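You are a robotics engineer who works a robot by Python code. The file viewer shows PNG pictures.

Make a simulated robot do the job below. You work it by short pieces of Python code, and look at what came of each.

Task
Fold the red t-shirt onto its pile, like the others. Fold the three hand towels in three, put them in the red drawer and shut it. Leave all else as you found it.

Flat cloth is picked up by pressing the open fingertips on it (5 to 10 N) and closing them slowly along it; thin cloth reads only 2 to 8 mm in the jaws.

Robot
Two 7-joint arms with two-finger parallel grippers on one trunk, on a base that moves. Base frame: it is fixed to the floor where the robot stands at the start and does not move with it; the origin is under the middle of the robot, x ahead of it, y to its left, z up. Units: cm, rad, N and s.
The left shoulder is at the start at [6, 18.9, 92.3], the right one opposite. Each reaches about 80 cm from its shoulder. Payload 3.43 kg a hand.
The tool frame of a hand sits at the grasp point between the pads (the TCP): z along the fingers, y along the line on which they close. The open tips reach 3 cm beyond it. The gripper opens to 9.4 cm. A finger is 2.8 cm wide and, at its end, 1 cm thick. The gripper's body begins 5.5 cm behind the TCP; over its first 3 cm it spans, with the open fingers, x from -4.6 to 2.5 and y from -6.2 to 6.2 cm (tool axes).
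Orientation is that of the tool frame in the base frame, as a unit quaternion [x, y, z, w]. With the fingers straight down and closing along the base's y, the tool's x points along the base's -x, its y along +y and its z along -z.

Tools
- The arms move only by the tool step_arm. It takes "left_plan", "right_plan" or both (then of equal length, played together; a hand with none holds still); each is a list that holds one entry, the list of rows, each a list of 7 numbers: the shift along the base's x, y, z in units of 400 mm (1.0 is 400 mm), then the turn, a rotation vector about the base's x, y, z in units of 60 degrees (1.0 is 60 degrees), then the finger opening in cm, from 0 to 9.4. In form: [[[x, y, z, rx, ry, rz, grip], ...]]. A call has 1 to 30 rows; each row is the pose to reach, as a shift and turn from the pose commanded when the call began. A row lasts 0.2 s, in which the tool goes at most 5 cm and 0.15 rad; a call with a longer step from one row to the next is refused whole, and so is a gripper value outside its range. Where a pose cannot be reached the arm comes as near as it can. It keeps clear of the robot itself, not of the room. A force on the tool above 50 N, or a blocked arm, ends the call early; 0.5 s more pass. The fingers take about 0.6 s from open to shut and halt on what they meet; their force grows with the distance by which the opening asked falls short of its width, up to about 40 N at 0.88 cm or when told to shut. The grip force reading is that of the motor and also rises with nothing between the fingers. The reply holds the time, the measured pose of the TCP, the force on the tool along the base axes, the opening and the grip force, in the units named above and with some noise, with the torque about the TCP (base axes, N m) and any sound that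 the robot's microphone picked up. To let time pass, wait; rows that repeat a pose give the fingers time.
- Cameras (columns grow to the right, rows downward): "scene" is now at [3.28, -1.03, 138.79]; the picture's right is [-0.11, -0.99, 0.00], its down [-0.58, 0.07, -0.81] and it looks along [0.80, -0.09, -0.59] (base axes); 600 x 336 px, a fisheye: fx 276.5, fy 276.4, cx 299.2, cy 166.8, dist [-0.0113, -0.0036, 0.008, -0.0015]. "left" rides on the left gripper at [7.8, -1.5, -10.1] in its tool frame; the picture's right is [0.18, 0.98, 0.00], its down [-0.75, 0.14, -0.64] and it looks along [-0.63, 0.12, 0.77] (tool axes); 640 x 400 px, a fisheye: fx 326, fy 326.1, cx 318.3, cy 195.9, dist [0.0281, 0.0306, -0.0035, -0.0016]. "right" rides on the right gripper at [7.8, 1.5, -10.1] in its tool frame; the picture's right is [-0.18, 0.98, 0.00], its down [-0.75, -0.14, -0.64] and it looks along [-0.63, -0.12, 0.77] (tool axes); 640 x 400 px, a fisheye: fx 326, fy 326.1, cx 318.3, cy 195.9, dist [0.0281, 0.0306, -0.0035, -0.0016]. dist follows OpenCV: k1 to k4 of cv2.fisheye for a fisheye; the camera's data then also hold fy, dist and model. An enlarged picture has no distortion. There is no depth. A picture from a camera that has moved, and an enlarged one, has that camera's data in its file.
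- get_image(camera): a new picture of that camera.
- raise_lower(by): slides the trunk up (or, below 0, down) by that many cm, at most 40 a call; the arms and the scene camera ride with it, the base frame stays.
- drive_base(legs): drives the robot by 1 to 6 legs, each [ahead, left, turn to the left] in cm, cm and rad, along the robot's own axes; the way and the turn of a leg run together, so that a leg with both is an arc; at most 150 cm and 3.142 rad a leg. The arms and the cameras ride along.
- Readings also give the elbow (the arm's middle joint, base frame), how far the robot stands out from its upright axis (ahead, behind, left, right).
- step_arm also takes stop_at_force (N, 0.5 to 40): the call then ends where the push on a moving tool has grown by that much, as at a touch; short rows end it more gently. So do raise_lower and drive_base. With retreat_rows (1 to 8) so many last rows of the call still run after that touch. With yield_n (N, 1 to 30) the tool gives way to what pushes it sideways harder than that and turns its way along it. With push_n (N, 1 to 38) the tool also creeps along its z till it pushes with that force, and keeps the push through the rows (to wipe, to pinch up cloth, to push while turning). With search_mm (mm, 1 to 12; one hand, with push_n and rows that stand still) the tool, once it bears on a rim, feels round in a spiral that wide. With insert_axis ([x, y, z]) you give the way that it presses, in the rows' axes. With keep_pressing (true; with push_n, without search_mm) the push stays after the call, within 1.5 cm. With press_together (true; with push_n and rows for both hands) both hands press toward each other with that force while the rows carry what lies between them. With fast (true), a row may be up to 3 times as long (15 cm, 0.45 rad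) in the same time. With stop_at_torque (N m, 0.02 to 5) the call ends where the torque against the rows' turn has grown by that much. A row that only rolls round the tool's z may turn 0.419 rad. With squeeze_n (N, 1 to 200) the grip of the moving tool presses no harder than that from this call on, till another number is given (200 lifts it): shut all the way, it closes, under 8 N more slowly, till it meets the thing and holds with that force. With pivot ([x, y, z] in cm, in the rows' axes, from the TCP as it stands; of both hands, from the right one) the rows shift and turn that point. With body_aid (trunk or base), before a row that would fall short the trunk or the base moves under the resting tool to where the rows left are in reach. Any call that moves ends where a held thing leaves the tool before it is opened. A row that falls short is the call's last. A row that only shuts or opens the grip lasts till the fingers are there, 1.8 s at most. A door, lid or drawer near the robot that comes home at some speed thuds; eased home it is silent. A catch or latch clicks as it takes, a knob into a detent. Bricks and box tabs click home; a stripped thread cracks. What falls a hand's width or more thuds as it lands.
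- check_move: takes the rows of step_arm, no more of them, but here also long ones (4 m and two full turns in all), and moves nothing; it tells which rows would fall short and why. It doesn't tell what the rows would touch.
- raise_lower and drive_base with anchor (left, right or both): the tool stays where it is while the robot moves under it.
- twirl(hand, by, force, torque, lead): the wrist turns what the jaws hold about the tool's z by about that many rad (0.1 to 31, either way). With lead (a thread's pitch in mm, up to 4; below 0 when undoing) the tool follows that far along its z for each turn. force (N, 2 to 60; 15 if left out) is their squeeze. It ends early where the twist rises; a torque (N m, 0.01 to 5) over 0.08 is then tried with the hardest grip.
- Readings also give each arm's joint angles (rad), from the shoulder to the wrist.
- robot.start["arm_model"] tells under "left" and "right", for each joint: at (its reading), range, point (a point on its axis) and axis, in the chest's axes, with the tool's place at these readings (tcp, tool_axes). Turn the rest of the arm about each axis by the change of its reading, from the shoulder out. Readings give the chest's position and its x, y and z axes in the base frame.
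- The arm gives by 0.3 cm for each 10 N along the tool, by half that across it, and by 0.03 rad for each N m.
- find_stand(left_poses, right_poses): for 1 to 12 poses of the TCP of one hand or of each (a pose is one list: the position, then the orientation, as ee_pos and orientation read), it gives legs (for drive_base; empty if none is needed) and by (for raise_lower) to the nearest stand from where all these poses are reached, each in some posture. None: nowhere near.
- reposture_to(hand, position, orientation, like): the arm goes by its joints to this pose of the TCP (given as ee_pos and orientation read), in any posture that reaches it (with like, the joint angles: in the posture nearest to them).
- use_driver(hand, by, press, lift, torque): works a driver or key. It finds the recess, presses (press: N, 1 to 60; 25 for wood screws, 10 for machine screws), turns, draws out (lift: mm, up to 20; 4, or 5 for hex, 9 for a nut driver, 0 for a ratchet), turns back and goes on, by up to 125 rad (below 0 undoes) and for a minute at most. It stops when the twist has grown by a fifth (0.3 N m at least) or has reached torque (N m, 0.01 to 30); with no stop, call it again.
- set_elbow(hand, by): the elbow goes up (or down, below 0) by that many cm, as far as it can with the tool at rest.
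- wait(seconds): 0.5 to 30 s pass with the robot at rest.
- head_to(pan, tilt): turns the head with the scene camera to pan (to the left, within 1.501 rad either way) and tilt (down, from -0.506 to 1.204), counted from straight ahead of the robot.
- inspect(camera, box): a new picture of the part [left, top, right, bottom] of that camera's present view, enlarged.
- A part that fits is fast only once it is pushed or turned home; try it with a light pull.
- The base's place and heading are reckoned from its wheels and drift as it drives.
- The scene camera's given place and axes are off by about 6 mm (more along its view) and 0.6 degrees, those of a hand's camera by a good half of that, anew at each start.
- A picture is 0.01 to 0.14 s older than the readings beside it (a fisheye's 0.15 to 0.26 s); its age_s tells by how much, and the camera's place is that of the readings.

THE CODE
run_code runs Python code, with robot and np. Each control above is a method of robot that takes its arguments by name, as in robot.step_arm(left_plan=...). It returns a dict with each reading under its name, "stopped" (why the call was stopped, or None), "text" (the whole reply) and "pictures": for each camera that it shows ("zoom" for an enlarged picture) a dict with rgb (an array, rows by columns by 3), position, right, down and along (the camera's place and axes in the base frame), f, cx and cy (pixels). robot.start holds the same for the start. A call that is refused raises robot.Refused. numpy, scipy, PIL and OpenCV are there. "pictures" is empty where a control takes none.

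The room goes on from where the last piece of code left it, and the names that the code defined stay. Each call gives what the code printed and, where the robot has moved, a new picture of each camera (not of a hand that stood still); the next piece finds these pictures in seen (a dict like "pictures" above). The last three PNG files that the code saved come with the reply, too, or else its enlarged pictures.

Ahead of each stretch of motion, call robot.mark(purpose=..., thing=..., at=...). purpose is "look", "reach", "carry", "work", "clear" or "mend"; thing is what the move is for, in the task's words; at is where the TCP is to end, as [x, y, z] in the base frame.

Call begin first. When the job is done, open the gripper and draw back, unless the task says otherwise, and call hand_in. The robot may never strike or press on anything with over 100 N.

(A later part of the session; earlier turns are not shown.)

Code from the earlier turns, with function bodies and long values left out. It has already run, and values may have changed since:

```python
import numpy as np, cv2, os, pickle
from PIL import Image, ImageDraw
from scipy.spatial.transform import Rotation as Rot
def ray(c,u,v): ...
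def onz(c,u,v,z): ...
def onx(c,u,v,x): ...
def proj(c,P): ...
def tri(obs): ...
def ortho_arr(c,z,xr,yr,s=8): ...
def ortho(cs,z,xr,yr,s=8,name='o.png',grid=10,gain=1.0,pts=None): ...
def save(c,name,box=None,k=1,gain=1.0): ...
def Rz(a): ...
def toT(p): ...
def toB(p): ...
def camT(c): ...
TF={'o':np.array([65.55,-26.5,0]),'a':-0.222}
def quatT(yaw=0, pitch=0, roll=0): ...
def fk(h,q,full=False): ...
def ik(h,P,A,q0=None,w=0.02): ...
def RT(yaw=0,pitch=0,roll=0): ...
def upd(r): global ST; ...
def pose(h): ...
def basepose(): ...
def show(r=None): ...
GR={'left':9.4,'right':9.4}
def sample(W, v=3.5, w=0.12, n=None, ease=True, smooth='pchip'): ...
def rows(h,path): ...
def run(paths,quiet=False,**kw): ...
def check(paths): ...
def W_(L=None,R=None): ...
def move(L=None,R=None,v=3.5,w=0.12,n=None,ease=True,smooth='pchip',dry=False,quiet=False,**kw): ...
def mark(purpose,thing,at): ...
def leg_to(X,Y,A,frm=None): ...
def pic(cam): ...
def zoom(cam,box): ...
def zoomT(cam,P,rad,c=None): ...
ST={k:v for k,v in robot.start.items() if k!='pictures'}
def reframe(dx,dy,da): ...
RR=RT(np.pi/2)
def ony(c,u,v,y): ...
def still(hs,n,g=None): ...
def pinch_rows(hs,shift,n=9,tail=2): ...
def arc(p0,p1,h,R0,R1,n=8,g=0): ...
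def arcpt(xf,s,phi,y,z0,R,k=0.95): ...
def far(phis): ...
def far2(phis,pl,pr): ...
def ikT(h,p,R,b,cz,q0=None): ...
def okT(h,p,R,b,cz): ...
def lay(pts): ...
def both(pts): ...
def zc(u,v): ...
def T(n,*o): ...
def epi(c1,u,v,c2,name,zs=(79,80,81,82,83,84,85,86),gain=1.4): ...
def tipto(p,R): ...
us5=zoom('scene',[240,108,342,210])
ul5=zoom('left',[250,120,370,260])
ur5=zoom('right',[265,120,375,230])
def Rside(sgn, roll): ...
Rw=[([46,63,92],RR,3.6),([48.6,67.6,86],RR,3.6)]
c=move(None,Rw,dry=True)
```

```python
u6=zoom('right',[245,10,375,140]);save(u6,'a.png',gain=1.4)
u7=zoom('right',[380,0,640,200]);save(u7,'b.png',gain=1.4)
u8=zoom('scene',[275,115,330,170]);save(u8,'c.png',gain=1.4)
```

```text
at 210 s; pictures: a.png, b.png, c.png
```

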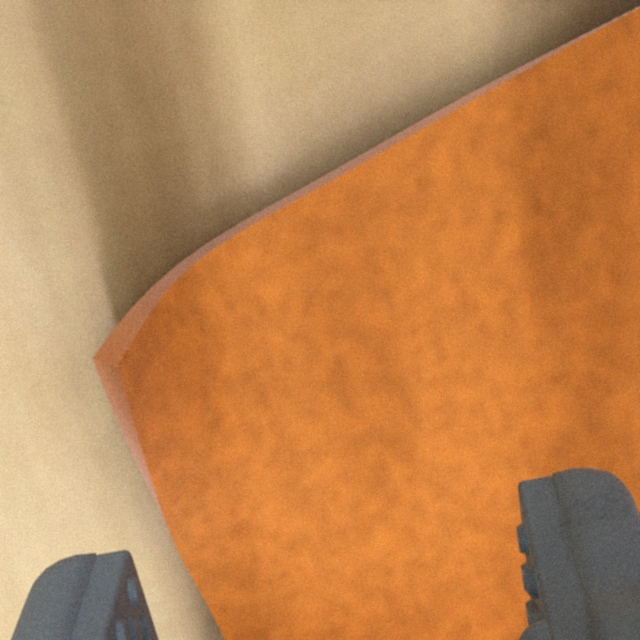

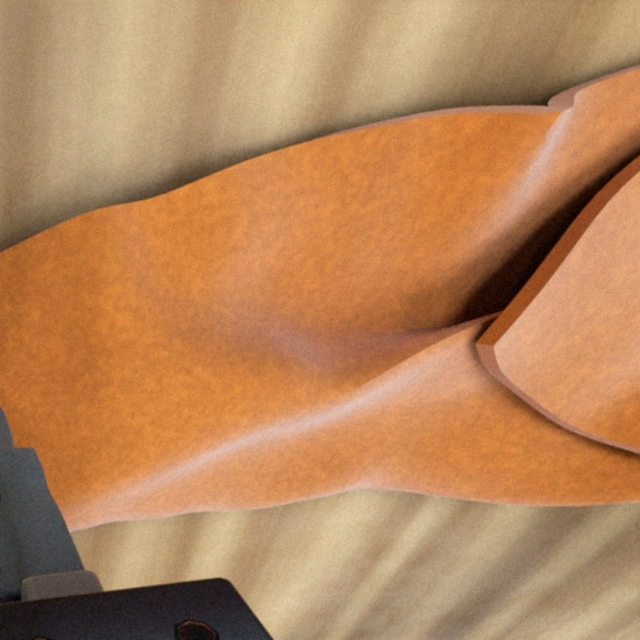

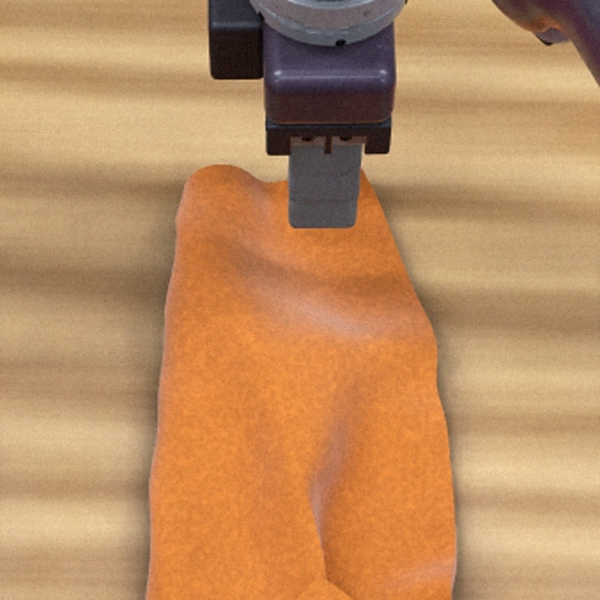

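```python
def pinch(spec,push=7,n0=7,nclose=8,shiftk=0.4):
    # spec: {hand:(inward unit vector)}; presses, then closes with the inner finger nearly still
    P={}
    for h,d in spec.items():
        p,R=pose(h);g0=GR[h];s=np.array(d,float)*g0*shiftk
        P[h]=[(p,R,g0)]*n0+[(p+s*min(1,(i+1)/nclose),R,g0*max(0,1-(i+1)/nclose)) for i in range(nclose+2)]
    r=run(P,push_n=push)
    for h in spec: GR[h]=0
    return r
r=move(None,[([49.0,66.3,82.4],RR,3.6)],v=2.2,quiet=True)
r=pinch({'right':[-1,0,0]})
u6=zoom('right',[235,40,395,190]);save(u6,'a.png',gain=1.4)
```

```text
left p [26.96 93.81 87.03] z-ax [-0.   -0.01 -1.  ] y-ax [ 0.96  0.27 -0.01] F [0.3 0.  0. ] gap 4.01 gf 0.0
right p [47.74 66.25 81.21] z-ax [ 0.01  0.   -1.  ] y-ax [-1.   -0.   -0.01] F [ 1.9 -0.3  5.4] gap 0.0 gf 31.4
t 215.0 base [-5.2  69.94 -0.  ] chest z 124.09
  > right joints allow a turn about the tool's z of: [4.189, -1.745]
at 215 s; pictures: scene, right, a.png
```

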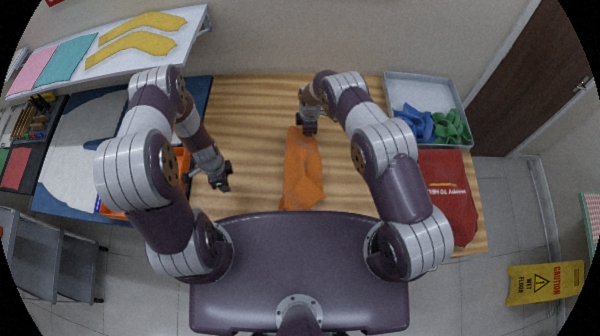

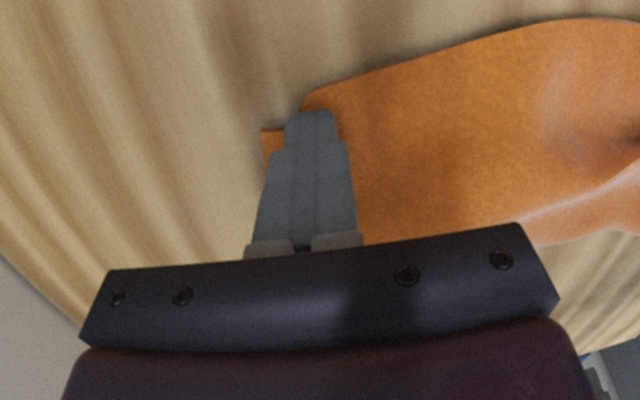

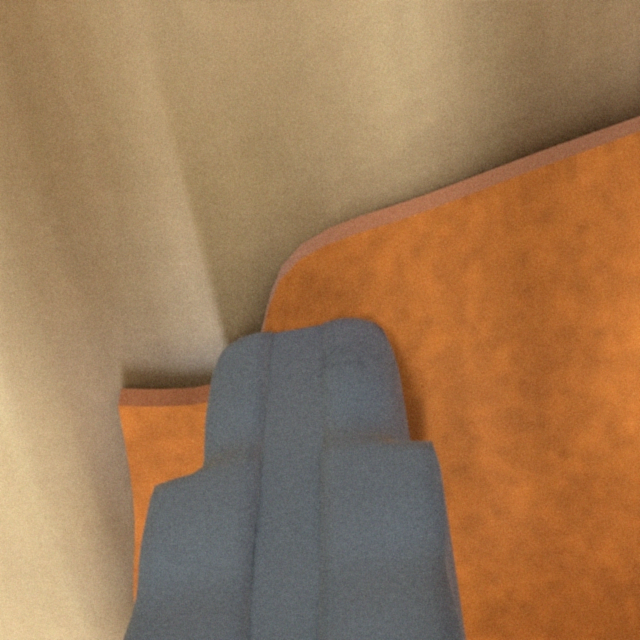

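```python
mark('mend','orange hand towel',[48.5,66.5,81.6])
r=move(None,[([47.8,66.3,83],RR,0),([48.4,66.4,84.5],RR,5.6)],v=2,quiet=False)
C={'right':pic('right')}
ortho(C['right'],79,(38,58),(58,78),s=30,name='a.png',grid=2,gain=1.3)
```

```text
left p [26.97 93.81 87.04] z-ax [-0.   -0.01 -1.  ] y-ax [ 0.96  0.27 -0.01] F [ 0.3 -0.1  0.1] gap 4.01 gf 0.0
right p [48.19 66.34 84.18] z-ax [-0.01 -0.01 -1.  ] y-ax [-1.    0.    0.01] F [-0.1  0.2 -0.4] gap 5.63 gf 0.0
t 216.5 base [-5.2  69.94 -0.  ] chest z 124.09
  > right joints allow a turn about the tool's z of: [4.189, -1.745]
at 217 s; pictures: scene, right, a.png
```

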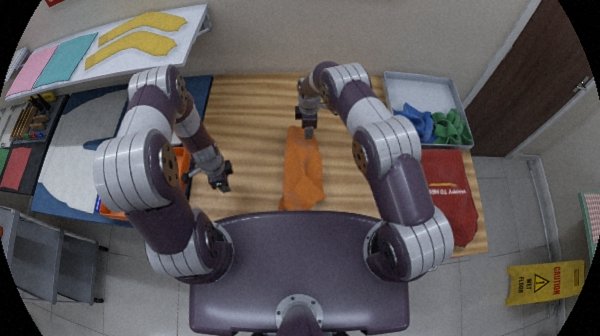

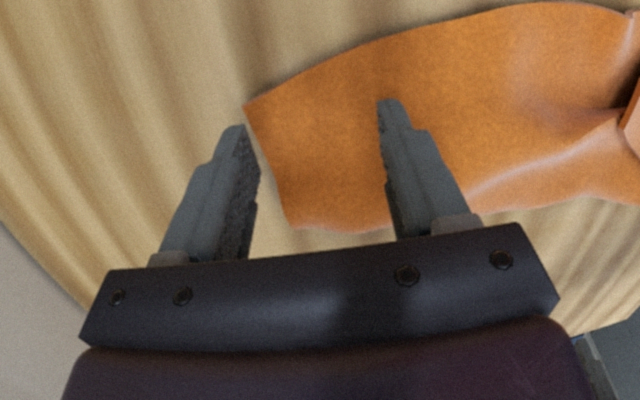

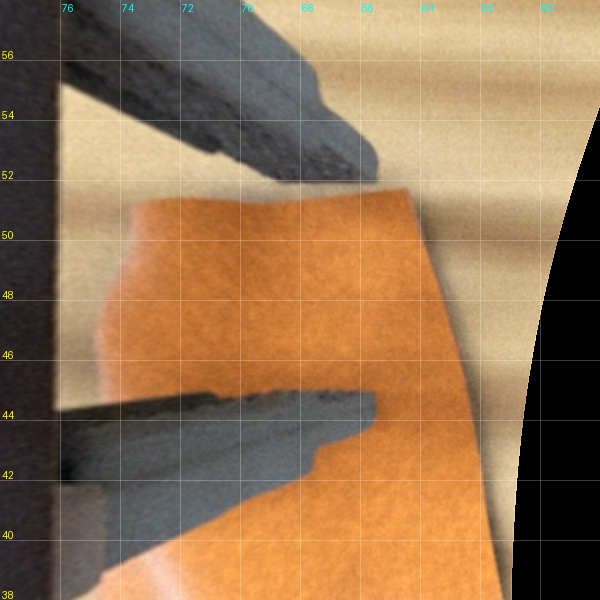

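```python
r=move(None,[([48.0,65.9,82.2],RR,5.6)],v=2.2,quiet=True)
r=pinch({'right':[-1,0,0]},push=8,nclose=11,shiftk=0.2)
u6=zoom('right',[235,40,395,190]);save(u6,'a.png',gain=1.4)
```

```text
left p [26.95 93.81 87.04] z-ax [-0.   -0.01 -1.  ] y-ax [ 0.96  0.27 -0.01] F [ 0.3 -0.1  0. ] gap 4.01 gf 0.1
right p [47.14 65.98 81.17] z-ax [-0.    0.01 -1.  ] y-ax [-1. -0.  0.] F [ 1.9 -0.6  8.2] gap 0.71 gf 5.8
t 221.9 base [-5.2  69.94 -0.  ] chest z 124.1
  > right joints allow a turn about the tool's z of: [4.189, -1.745]
at 222 s; pictures: scene, right, a.png
```

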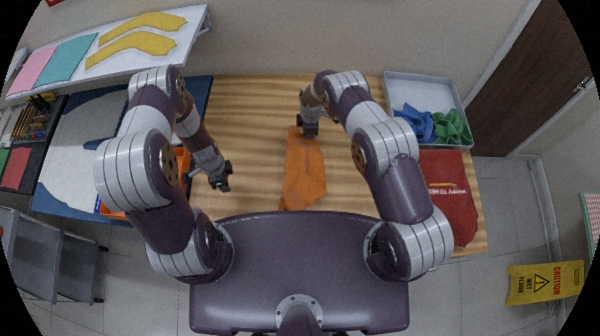

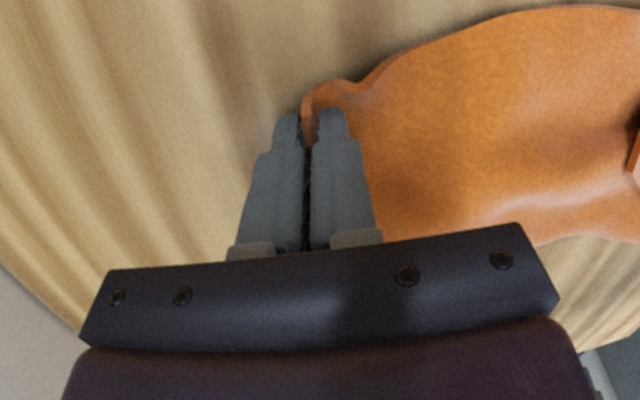

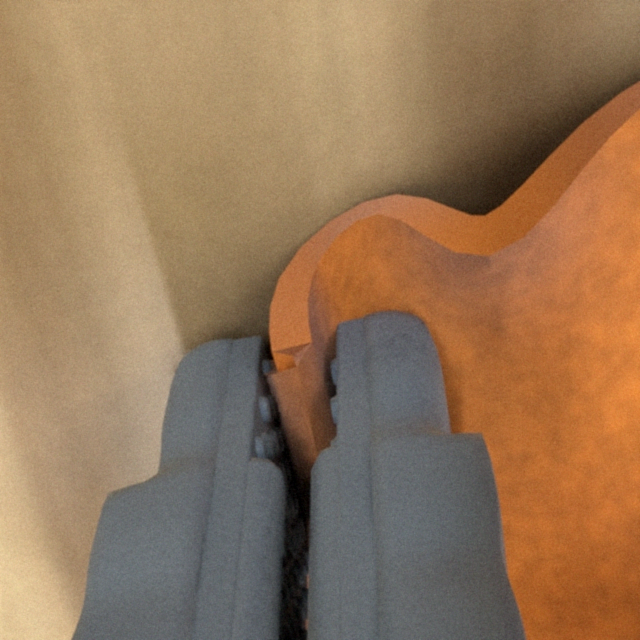

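```python
mark('carry','orange hand towel',[36,62,126])
Rw=[([46,65.5,88],RR,0),([41,63.5,100],RT(np.pi/2,0.05),0),([37,62,110],RT(np.pi/2,0.15),0)]
c=move(None,Rw,dry=True)
if 'every row' in c['text']:
    r=move(None,Rw)
    if not r['stopped']:
        r=upd(robot.raise_lower(by=16)); show(r)
        u8=zoom('scene',[250,90,380,220]);save(u8,'c.png',gain=1.4)
```

```text
11 rows: every row is in reach
left p [26.97 93.78 87.03] z-ax [-0.   -0.01 -1.  ] y-ax [ 0.96  0.27 -0.01] F [ 0.3 -0.2  0. ] gap 4.01 gf 0.0
right p [ 36.7   61.91 109.65] z-ax [ 0.14 -0.   -0.99] y-ax [-0.99 -0.   -0.14] F [ 0.   0.1 -0.6] gap 0.42 gf 40.0
t 224.7 base [-5.2  69.94 -0.  ] chest z 124.08
  > right joints allow a turn about the tool's z of: [4.189, -1.745]
left p [ 27.01  93.73 102.97] z-ax [-0.   -0.01 -1.  ] y-ax [ 0.96  0.27 -0.01] F [ 0.3 -0.1  0.1] gap 4.01 gf 0.1
right p [ 36.77  61.97 125.6 ] z-ax [ 0.14 -0.   -0.99] y-ax [-0.99 -0.   -0.14] F [-0.1  0.4 -0.7] gap 0.42 gf 39.9
t 227.4 base [-5.2  69.94 -0.  ] chest z 139.95
at 228 s; pictures: scene, right, left, c.png
```

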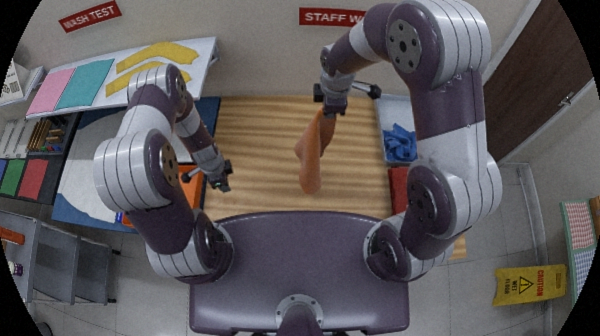

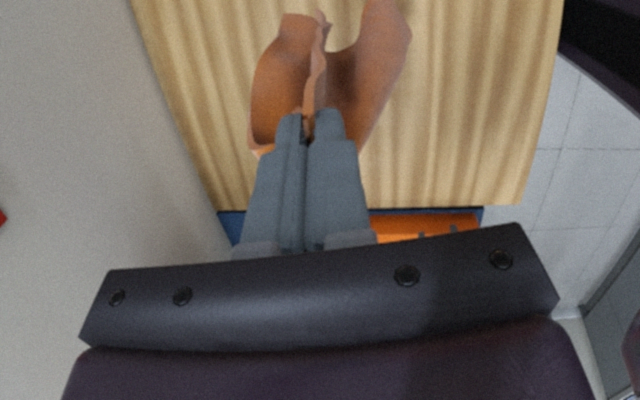

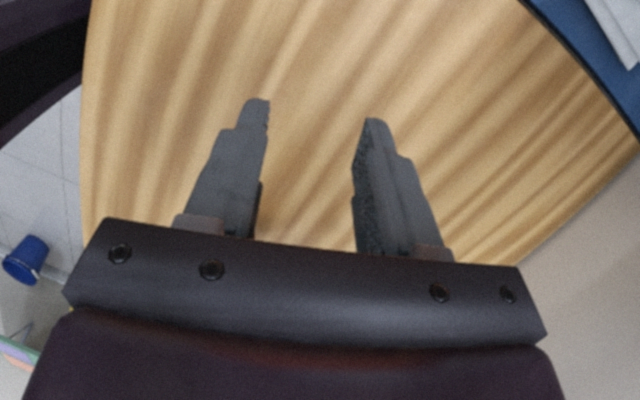

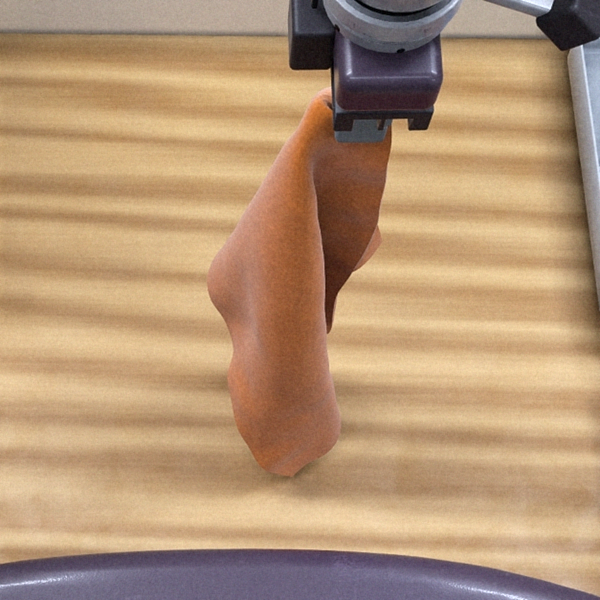

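```python
def repo(h,p,R,q0):
    b=basepose();cz=ST['chest position'][2]
    q,e,er=ikT(h,p,R,b,cz,q0);print('like',q,round(e,2),round(er,3))
    quat=Rot.from_matrix(Rz(TF['a'])@R).as_quat()
    r=upd(robot.reposture_to(hand=h,position=[float(x) for x in toB(p)],orientation=[float(x) for x in quat],like=[float(x) for x in q]));show(r);return r
mark('reach','orange hand towel',[38,84,106])
r=repo('left',[38,84,106],Rside(-1,0.8),[0.1,1.2,0.3,1.5,1.5,0.8,-2.9])
print(ST['left_joint angles'])
```

```text
like [ 0.26  1.12  0.27  1.58  1.16  0.86 -2.92] 0.0 0.0
left p [ 38.07  83.97 105.99] z-ax [-0.   -0.72 -0.69] y-ax [ 1. -0. -0.] F [-0.4  1.9  0.2] gap 4.01 gf 0.1
right p [ 36.76  61.98 125.64] z-ax [ 0.14 -0.   -0.99] y-ax [-0.99 -0.   -0.14] F [-0.1  0.  -0.9] gap 0.42 gf 40.4
t 233.0 base [-5.2  69.94 -0.  ] chest z 140.25
[0.258, 1.087, 0.337, 1.559, 1.175, 0.853, -2.939]
at 233 s; pictures: scene, left
```

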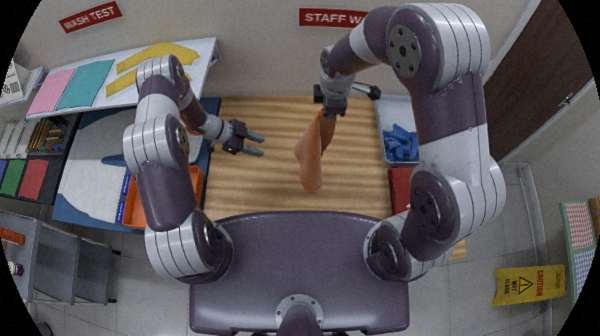

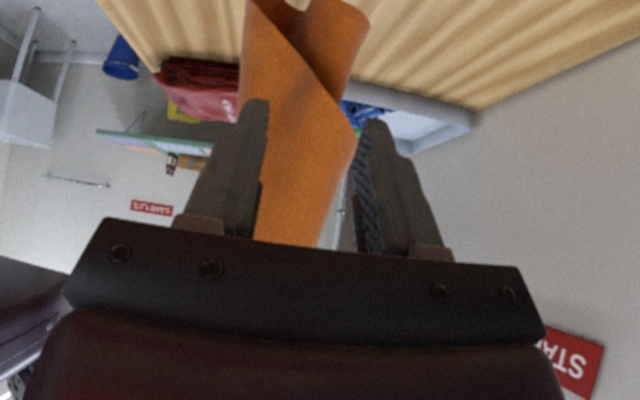

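```python
def save180(c,name,gain=1.4):
    Image.fromarray(np.clip(c['rgb']*gain,0,255).astype(np.uint8)[::-1,::-1]).save(name)
v1=zoom('left',[130,0,480,130]);save180(v1,'a.png')
v2=zoom('right',[230,0,430,170]);save(v2,'b.png',gain=1.4)
v3=zoom('scene',[265,100,365,200]);save(v3,'c.png',gain=1.5)
```

```text
at 234 s; pictures: a.png, b.png, c.png
```

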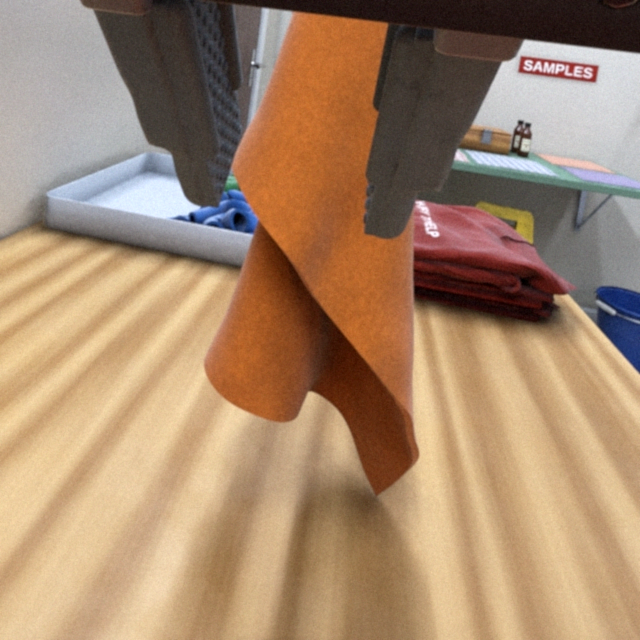

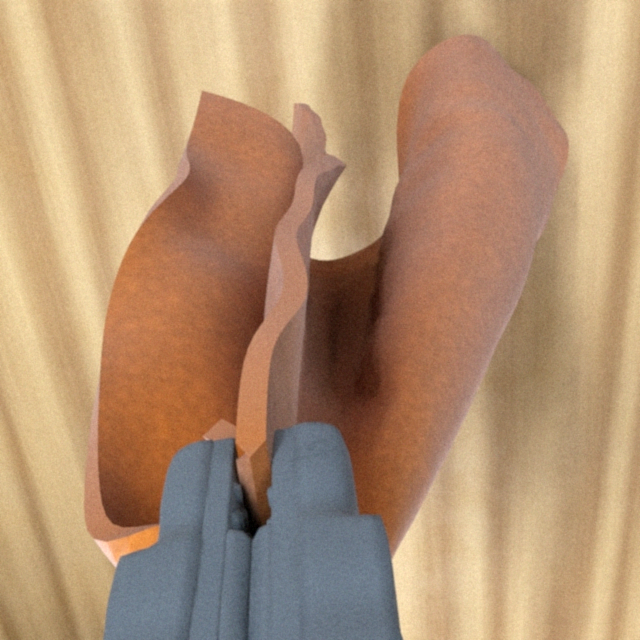

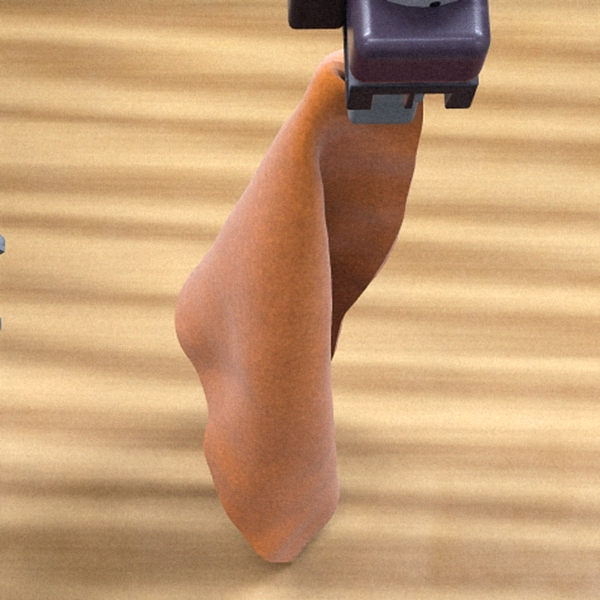

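```python
def r180(u,v): return (v1,639-u,639-v)
T('C4',(v2,203,93),(v3,400,237))
T('low tip',r180(377,493),(v3,290,560))
T('silh',r180(235,165),(v3,176,315))
for z in (96,99,102,105): print(z,onz(v2,203,93,z),onz(v2,300,105,z-14))
v4=zoom('left',[255,90,385,250]);save180(v4,'a.png')
epi(v2,203,93,v1,'b.png',zs=(94,96,98,100,102,104,106))
epi(v1,639-235,639-165,v2,'c.png',zs=np.arange(99,103,0.4))
```

```text
C4 [ 42.34  58.37 100.96] [0.33, 0.33]
low tip [30.42 64.19 77.48] [0.09, 0.09]
silh [ 40.09  71.87 100.11] [1.96, 1.96]
96 [43.3  58.67 96.  ] [41.79 61.6  82.  ]
99 [42.59 58.33 99.  ] [41.34 61.19 85.  ]
102 [ 41.87  57.99 102.  ] [40.9  60.77 88.  ]
105 [ 41.15  57.65 105.  ] [40.45 60.36 91.  ]
at 234 s; pictures: a.png, b.png, c.png
```

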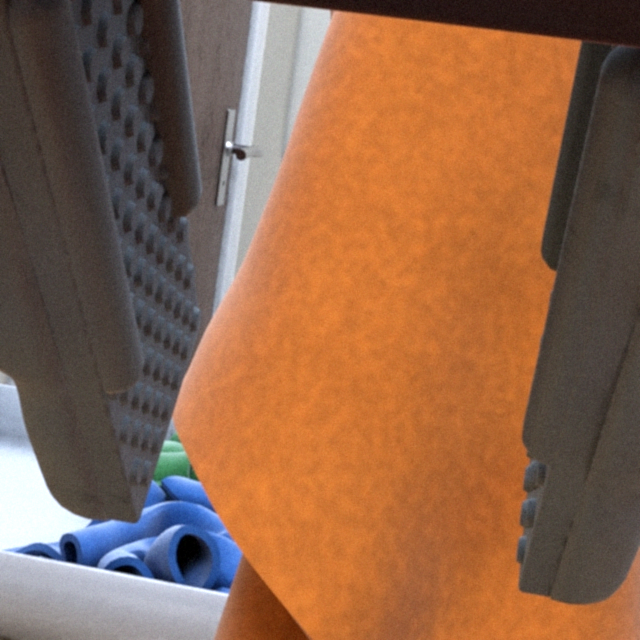

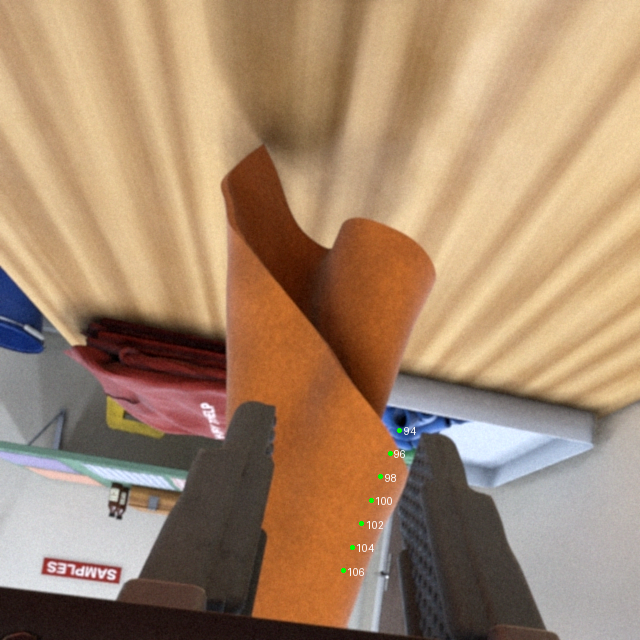

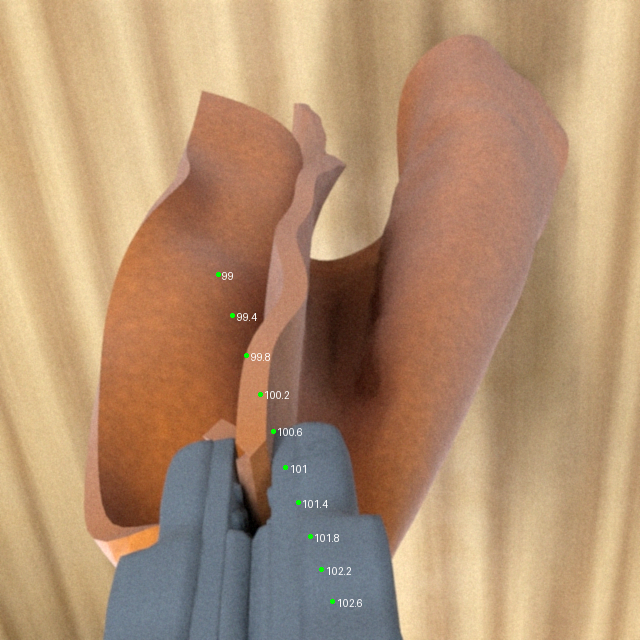

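```python
b=basepose();cz=ST['chest position'][2];ql=ST['left_joint angles'];qr=ST['right_joint angles'];print(qr)
for pos in ([37,62,127],[32,62,127],[30,70,127],[30,55,127]):
    for yaw in (2.9,3.1,3.3,3.5,3.7):
        q,e,er=ikT('right',pos,RT(yaw,0.0),b,cz,qr)
        if e<0.2 and er<0.01: best=(yaw,q)
    print(pos,best)
    c4=np.array(pos)+Rz(best[0]-np.pi/2)@np.array([5.5,-3.7,-25])
    for az in (-0.5,-0.8):
        for roll in (0.6,0.8):
            for flip in (0,1):
                M=Rz(az)@Rside(-1,roll)@(Rz(np.pi) if flip else np.eye(3))
                q,e,er=ikT('left',c4,M,b,cz,ql if not flip else ql[:6]+[0.2])
                print('   ',az,roll,flip,q,round(e,2),round(er,3))
```

```text
[-0.321, 0.187, 0.496, 1.838, -0.099, 0.485, -1.168]
[37, 62, 127] (3.3, array([-0.3 ,  0.6 , -0.18,  2.06, -0.01,  0.67, -2.99]))
    -0.5 0.6 0 [-0.23  1.32  0.16  1.24  0.85  0.81 -2.56] 0.0 0.0
    -0.5 0.6 1 [-0.23  1.32  0.16  1.24  0.85  0.81  0.58] 0.0 0.0
    -0.5 0.8 0 [-0.17  1.57 -0.22  1.39  0.97  0.95 -2.69] 0.52 0.032
    -0.5 0.8 1 [-0.17  1.57 -0.22  1.39  0.97  0.95  0.45] 0.52 0.032
    -0.8 0.6 0 [-0.26  1.56 -0.22  1.28  0.64  0.95 -2.59] 0.22 0.011
    -0.8 0.6 1 [-0.26  1.56 -0.22  1.28  0.64  0.95  0.55] 0.22 0.011
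    -0.8 0.8 0 [-0.23  1.55 -0.22  1.38  0.79  0.95 -2.75] 2.28 0.125
    -0.8 0.8 1 [-0.23  1.55 -0.22  1.38  0.79  0.95  0.39] 2.28 0.125
[32, 62, 127] (3.3, array([-0.34,  0.22,  0.34,  1.97,  0.  ,  0.62, -2.96]))
    -0.5 0.6 0 [-0.26  1.2   0.26  1.43  1.03  0.7  -2.76] 0.0 0.0
    -0.5 0.6 1 [-0.26  1.2   0.26  1.43  1.03  0.7   0.38] 0.0 0.0
    -0.5 0.8 0 [-0.19  1.3   0.24  1.33  1.05  0.91 -2.82] 0.0 0.0
    -0.5 0.8 1 [-0.19  1.3   0.24  1.33  1.05  0.91  0.33] 0.0 0.0
    -0.8 0.6 0 [-0.29  1.28  0.2   1.31  0.73  0.83 -2.71] 0.0 0.0
    -0.8 0.6 1 [-0.29  1.28  0.2   1.31  0.73  0.83  0.43] 0.0 0.0
    -0.8 0.8 0 [-0.24  1.54 -0.22  1.5   0.82  0.95 -2.82] 0.93 0.053
    -0.8 0.8 1 [-0.24  1.54 -0.22  1.5   0.82  0.95  0.32] 0.93 0.053
[30, 70, 127] (3.5, array([-0.58,  0.28,  0.3 ,  1.92,  0.  ,  0.65, -2.93]))
    -0.5 0.6 0 [-0.06  1.1   0.39  1.56  1.01  0.65 -2.99] 0.0 0.0
    -0.5 0.6 1 [-0.06  1.11  0.36  1.58  1.02  0.65  0.14] 0.0 0.0
    -0.5 0.8 0 [ 0.02  1.22  0.34  1.46  0.96  0.87 -2.99] 0.0 0.0
    -0.5 0.8 1 [0.02 1.22 0.32 1.47 0.96 0.87 0.15] 0.0 0.0
    -0.8 0.6 0 [-0.11  1.17  0.29  1.49  0.71  0.73 -2.92] 0.0 0.0
    -0.8 0.6 1 [-0.11  1.17  0.29  1.49  0.71  0.73  0.22] 0.0 0.0
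    -0.8 0.8 0 [-0.05  1.52 -0.22  1.63  0.7   0.95 -2.95] 0.09 0.005
    -0.8 0.8 1 [-0.05  1.52 -0.22  1.63  0.7   0.95  0.19] 0.09 0.005
[30, 55, 127] (3.1, array([-0.14,  0.07,  0.44,  2.05,  0.  ,  0.58, -2.97]))
    -0.5 0.6 0 [-0.44  1.25  0.22  1.36  1.1   0.68 -2.63] 0.0 0.0
    -0.5 0.6 1 [-0.44  1.25  0.22  1.36  1.1   0.68  0.51] 0.0 0.0
    -0.5 0.8 0 [-0.37  1.33  0.22  1.27  1.16  0.89 -2.73] 0.0 0.0
    -0.5 0.8 1 [-0.37  1.33  0.22  1.27  1.16  0.89  0.41] 0.0 0.0
    -0.8 0.6 0 [-0.45  1.34  0.15  1.22  0.79  0.84 -2.57] 0.0 0.0
    -0.8 0.6 1 [-0.45  1.34  0.15  1.22  0.79  0.84  0.57] 0.0 0.0
    -0.8 0.8 0 [-0.4   1.56 -0.22  1.4   0.92  0.95 -2.72] 0.88 0.053
    -0.8 0.8 1 [-0.4   1.56 -0.22  1.4   0.92  0.95  0.42] 0.88 0.053
at 234 s; pictures: none, as the robot has not moved
```

```python
MA=Rz(-0.75)@Rside(-1,0.65)
mark('reach','orange hand towel',[34,70,102])
L=[([41,81,110],Rz(-0.35)@Rside(-1,0.72),5),([42,79,111],MA,5)]
Rw=[([34,63,127.5],RT(2.45,0.06),0),([31,64,127.5],RT(3.33,0.0),0)]
c=move(L,Rw,w=0.09,dry=True)
if 'every row' in c['text']:
    r=move(L,Rw,w=0.09)
    v1=zoom('left',[170,0,470,230]);save180(v1,'a.png')
    v2=zoom('right',[230,0,430,170]);save(v2,'b.png',gain=1.4)
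    v3=zoom('scene',[250,110,360,220]);save(v3,'c.png',gain=1.5)
```

```text
22 rows: left hand would fall short: row 13, 14, 15, 16, 17, 18, 19, 20, 21, 22 (row 13: joint 6 at its end (1 is at the shoulder); short by 0.4 cm and 0.035 rad; another posture of the arm reaches the last pose; with body_aid the robot looks for a place from which the rows are in reach)
at 234 s; pictures: scene
```

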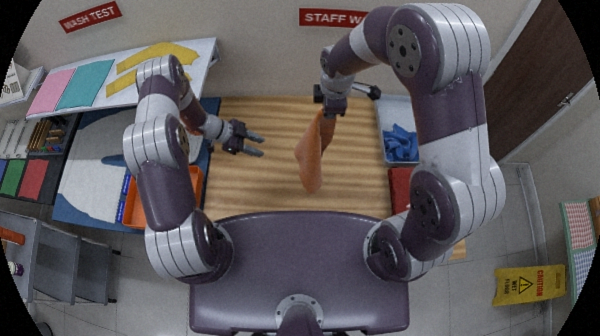

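```python
MA=Rz(-0.7)@Rside(-1,0.6)
Rw=[([33,63,127.5],RT(2.45,0.06),0),([29,64,127.5],RT(3.33,0.0),0)]
L=[([37,82,107],Rz(-0.3)@Rside(-1,0.66),5),([36,79,108],Rz(-0.6)@Rside(-1,0.58),5)]
c=move(L+[([31.5,70.3,103],MA,5)],Rw+[Rw[-1]],w=0.09,dry=True)
if 'every row' in c['text']:
    r=move(L,Rw,w=0.09)
    v1=zoom('left',[170,0,470,230]);save180(v1,'a.png')
    v2=zoom('right',[230,0,430,170]);save(v2,'b.png',gain=1.4)
    v3=zoom('scene',[250,110,360,220]);save(v3,'c.png',gain=1.5)
```

```text
25 rows: every row is in reach
left p [ 35.91  79.05 107.94] z-ax [-0.31 -0.45 -0.84] y-ax [ 0.83 -0.56  0.  ] F [-0.1  0.1 -0.7] gap 4.91 gf 0.0
right p [ 29.    63.98 127.55] z-ax [ 0.    0.01 -1.  ] y-ax [ 0.18 -0.98 -0.01] F [ 0.1  0.1 -0.6] gap 0.42 gf 39.9
t 239.0 base [-5.2  69.94 -0.  ] chest z 140.25
  > left joints allow a turn about the tool's z of: [0.175, -5.76]
  > right joints allow a turn about the tool's z of: [5.76, 0.0]
at 241 s; pictures: scene, right, left, a.png, b.png, c.png
```

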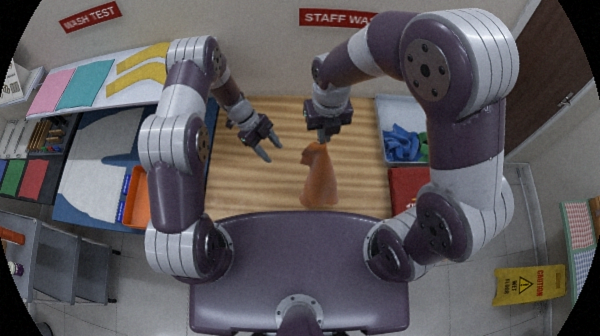

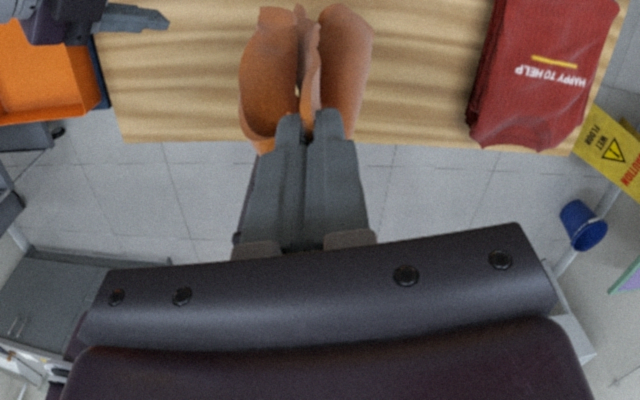

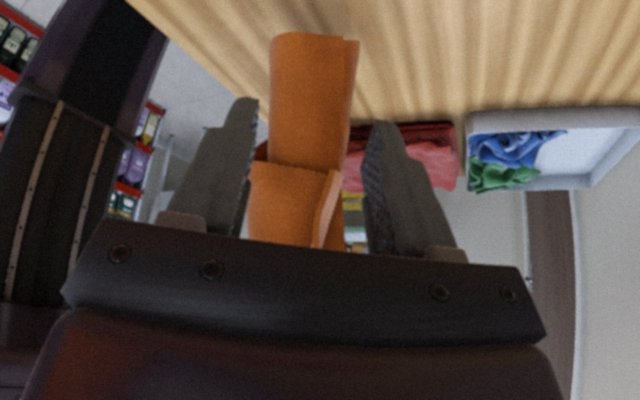

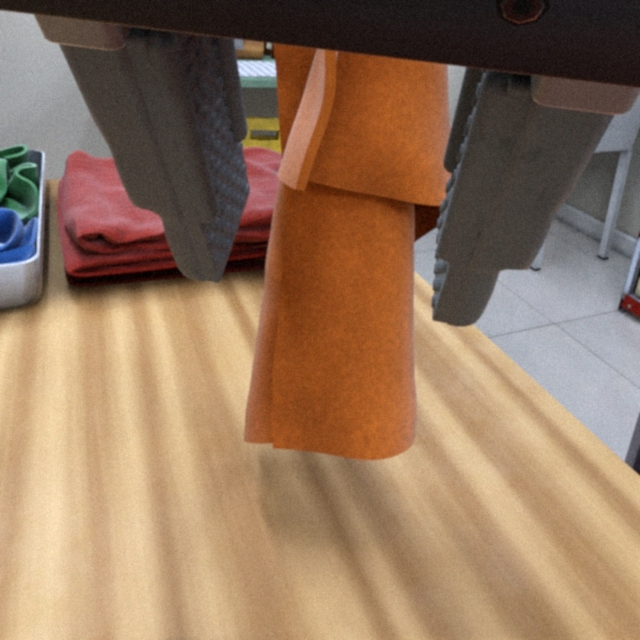

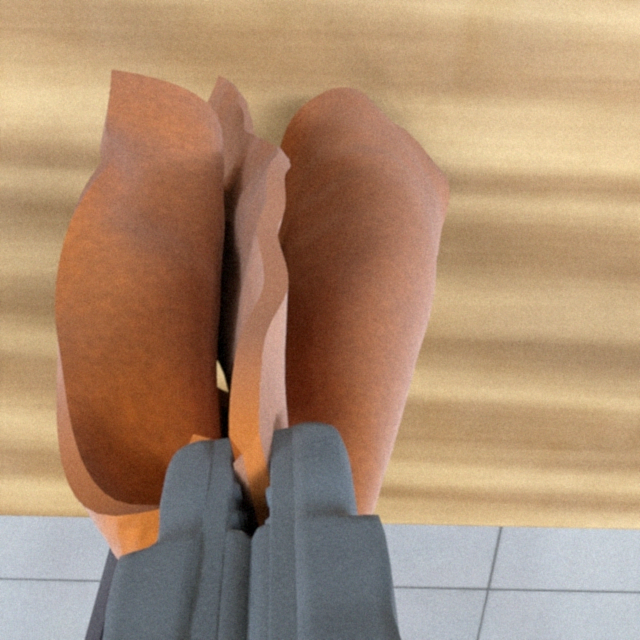

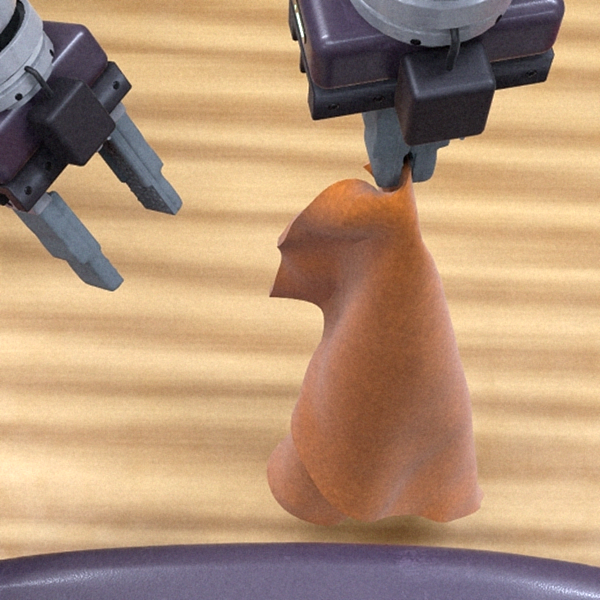

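```python
def r180(c,u,v): return (c,639-u,639-v)
T('C4 LR',r180(v1,292,187),(v2,112,71));T('C4 LS',r180(v1,292,187),(v3,270,297));T('C4 RS',(v2,112,71),(v3,270,297))
T('short edge',r180(v1,325,55),(v2,100,160));T('short edge S',(v3,280,245),(v2,100,160))
T('long edge',r180(v1,440,207),(v3,323,315))
v1b=zoom('left',[230,110,390,260]);save180(v1b,'a.png')
v2b=zoom('right',[230,0,430,170]);save(v2b,'b.png',gain=1.4)
```

```text
C4 LR [ 32.68  69.55 103.26] [0.36, 0.36]
C4 LS [ 32.1   69.81 103.19] [0.31, 0.31]
C4 RS [ 32.78  69.87 101.01] [0.09, 0.09]
short edge [ 31.38  69.2  108.7 ] [0.14, 0.14]
short edge S [ 31.81  69.17 109.97] [0.27, 0.27]
long edge [ 27.98  69.12 103.54] [3.21, 3.21]
at 241 s; pictures: a.png, b.png
```

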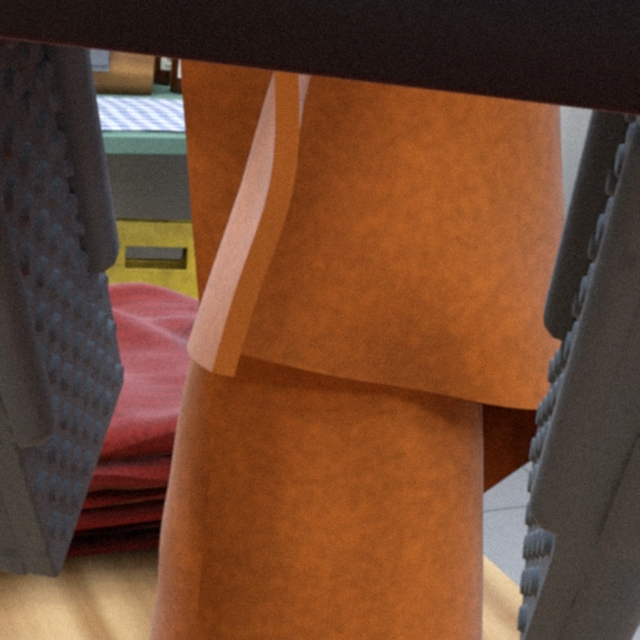

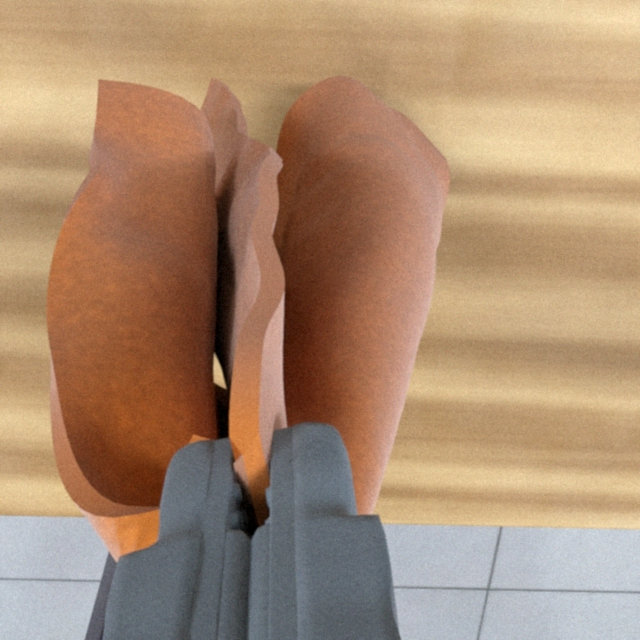

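```python
MA=Rz(-0.4)@Rside(-1,0.62)
tp=np.array([32.1,67.6,103.2])
L=[(tipto(tp,MA)-5*MA[:,2],MA,4.5),(tipto(tp,MA),MA,4.5)]
c=move(L,None,v=1.8,dry=True)
if 'every row' in c['text']:
    r=move(L,None,v=1.8)
    v1b=zoom('left',[210,40,430,250]);save180(v1b,'a.png')
    v2b=zoom('right',[200,0,400,170]);save(v2b,'b.png',gain=1.4)
```

```text
10 rows: every row is in reach
left p [ 32.8   69.11 105.69] z-ax [-0.23 -0.53 -0.81] y-ax [ 0.92 -0.39 -0.01] F [-0.1  0.5 -0.2] gap 4.62 gf 0.0
right p [ 29.    63.94 127.55] z-ax [ 0.    0.01 -1.  ] y-ax [ 0.18 -0.98 -0.01] F [-0.1  0.1 -0.9] gap 0.42 gf 39.8
t 243.6 base [-5.2  69.94 -0.  ] chest z 140.25
  > left joints allow a turn about the tool's z of: [0.175, -5.934]
at 244 s; pictures: scene, left, a.png, b.png
```

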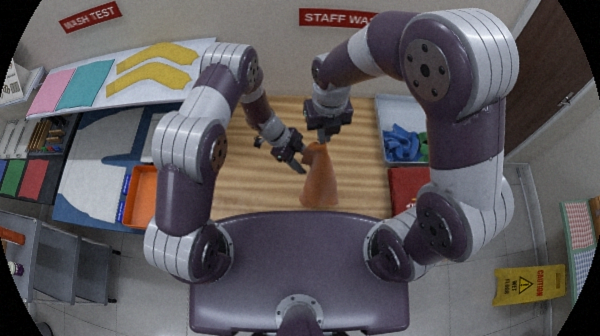

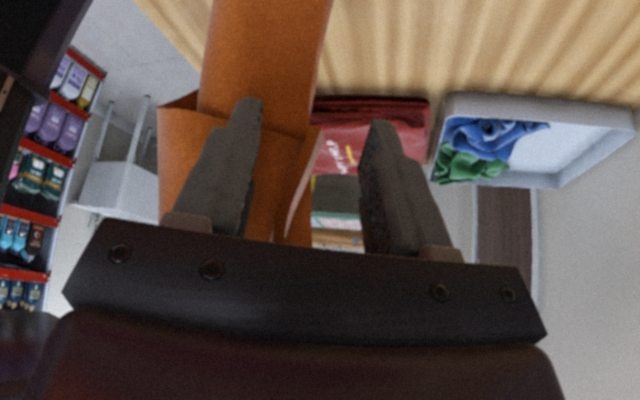

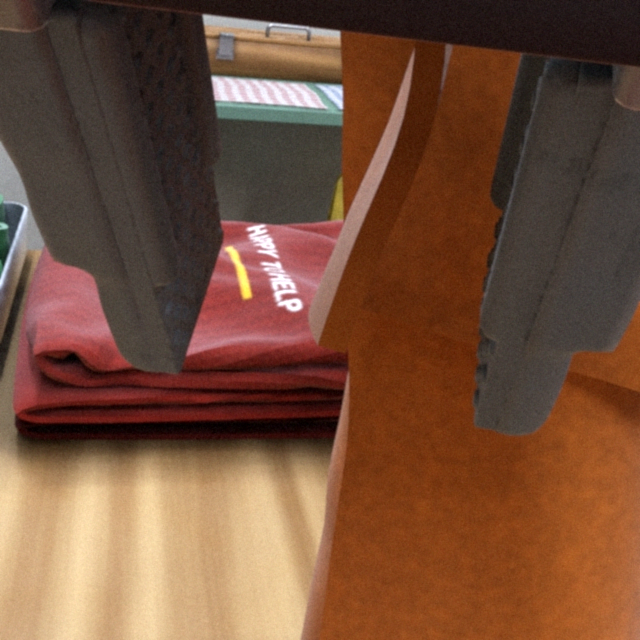

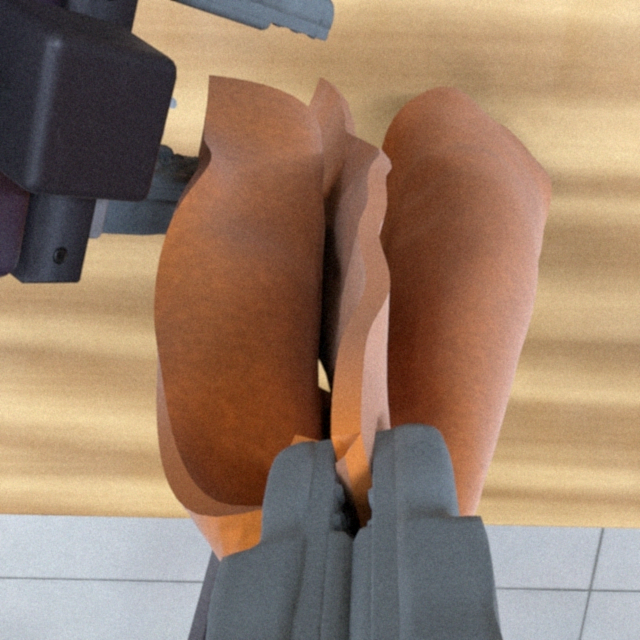

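```python
p,Rq=pose('left')
r=run({'left':[(p,Rq,g) for g in (3.4,2.3,1.3,0.5,0,0)]})
v1b=zoom('left',[210,40,430,250]);save180(v1b,'a.png')
v2b=zoom('right',[200,0,400,170]);save(v2b,'b.png',gain=1.4)
```

```text
left p [ 32.82  69.09 105.7 ] z-ax [-0.23 -0.53 -0.82] y-ax [ 0.92 -0.39 -0.  ] F [-0.3  0.5 -0.3] gap 0.69 gf 18.8
right p [ 29.02  63.95 127.54] z-ax [ 0.    0.01 -1.  ] y-ax [ 0.18 -0.98 -0.01] F [-0.2  0.  -0.7] gap 0.42 gf 40.1
t 251.0 base [-5.2  69.94 -0.  ] chest z 140.25
  > left joints allow a turn about the tool's z of: [0.175, -5.934]
at 251 s; pictures: scene, left, a.png, b.png
```

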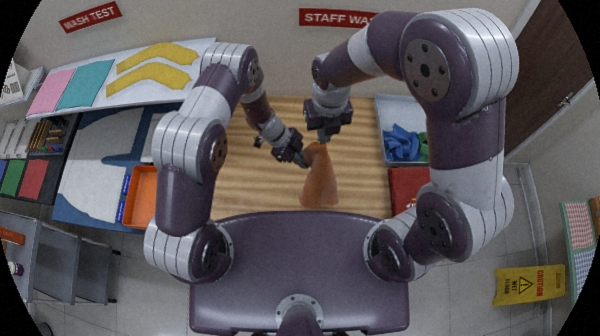

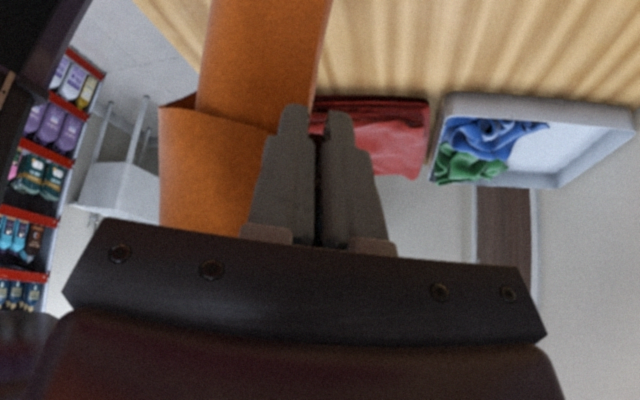

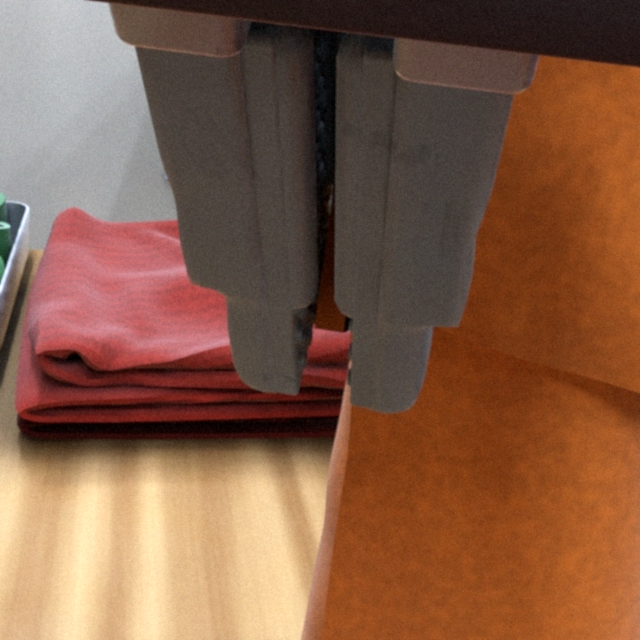

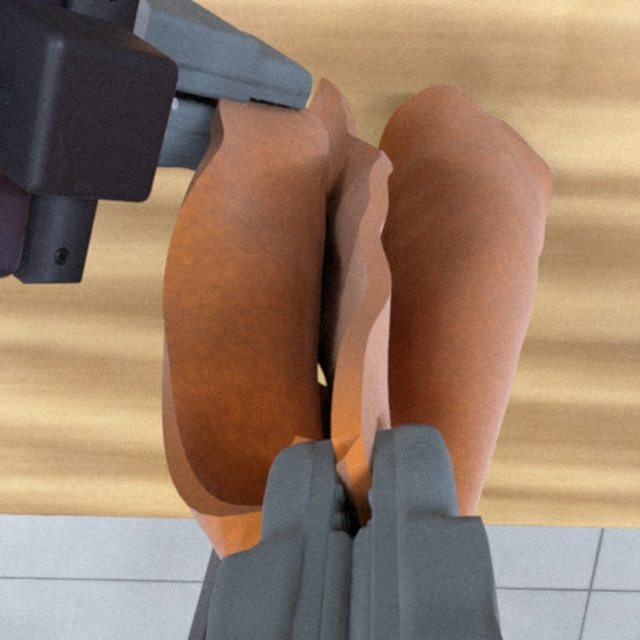

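```python
mark('carry','orange hand towel',[33,81,125])
pr0=pose('right')[0];pr1=np.array([33,58.7,125.0]);d0=pose('left')[0]-pr0
L=[];Rw=[]
for u in np.linspace(0,1,6)[1:]:
    pr=pr0+(pr1-pr0)*u;f0=np.arctan2(d0[1],-d0[2]);f=f0+(np.pi/2-f0)*u;rad=22.2
    L.append((pr+[d0[0]*(1-u)+2.5*np.sin(np.pi*u),rad*np.sin(f),-rad*np.cos(f)],Rz(-0.4*(1-u))@Rside(-1,0.62*(1-u)),0))
    Rw.append((pr,RT(3.33+(np.pi/2-3.33)*u),0))
c=move(L,Rw,v=2.5,w=0.1,dry=True)
if 'every row' in c['text']:
    r=move(L,Rw,v=2.5,w=0.1)
    v3=zoom('scene',[230,90,370,220]);save(v3,'c.png',gain=1.5)
```

```text
20 rows: every row is in reach
left p [ 32.99  80.94 125.  ] z-ax [-0.   -0.01 -1.  ] y-ax [ 1. -0. -0.] F [ 0.1 -0.2 -0.2] gap 0.69 gf 18.5
right p [ 32.86  58.77 125.02] z-ax [-0. -0. -1.] y-ax [-1. -0.  0.] F [-0.1  0.  -0.7] gap 0.42 gf 40.0
t 256.1 base [-5.2  69.94 -0.  ] chest z 140.25
  > left joints allow a turn about the tool's z of: [1.571, -4.363]
  > right joints allow a turn about the tool's z of: [4.363, -1.571]
at 257 s; pictures: scene, right, left, c.png
```

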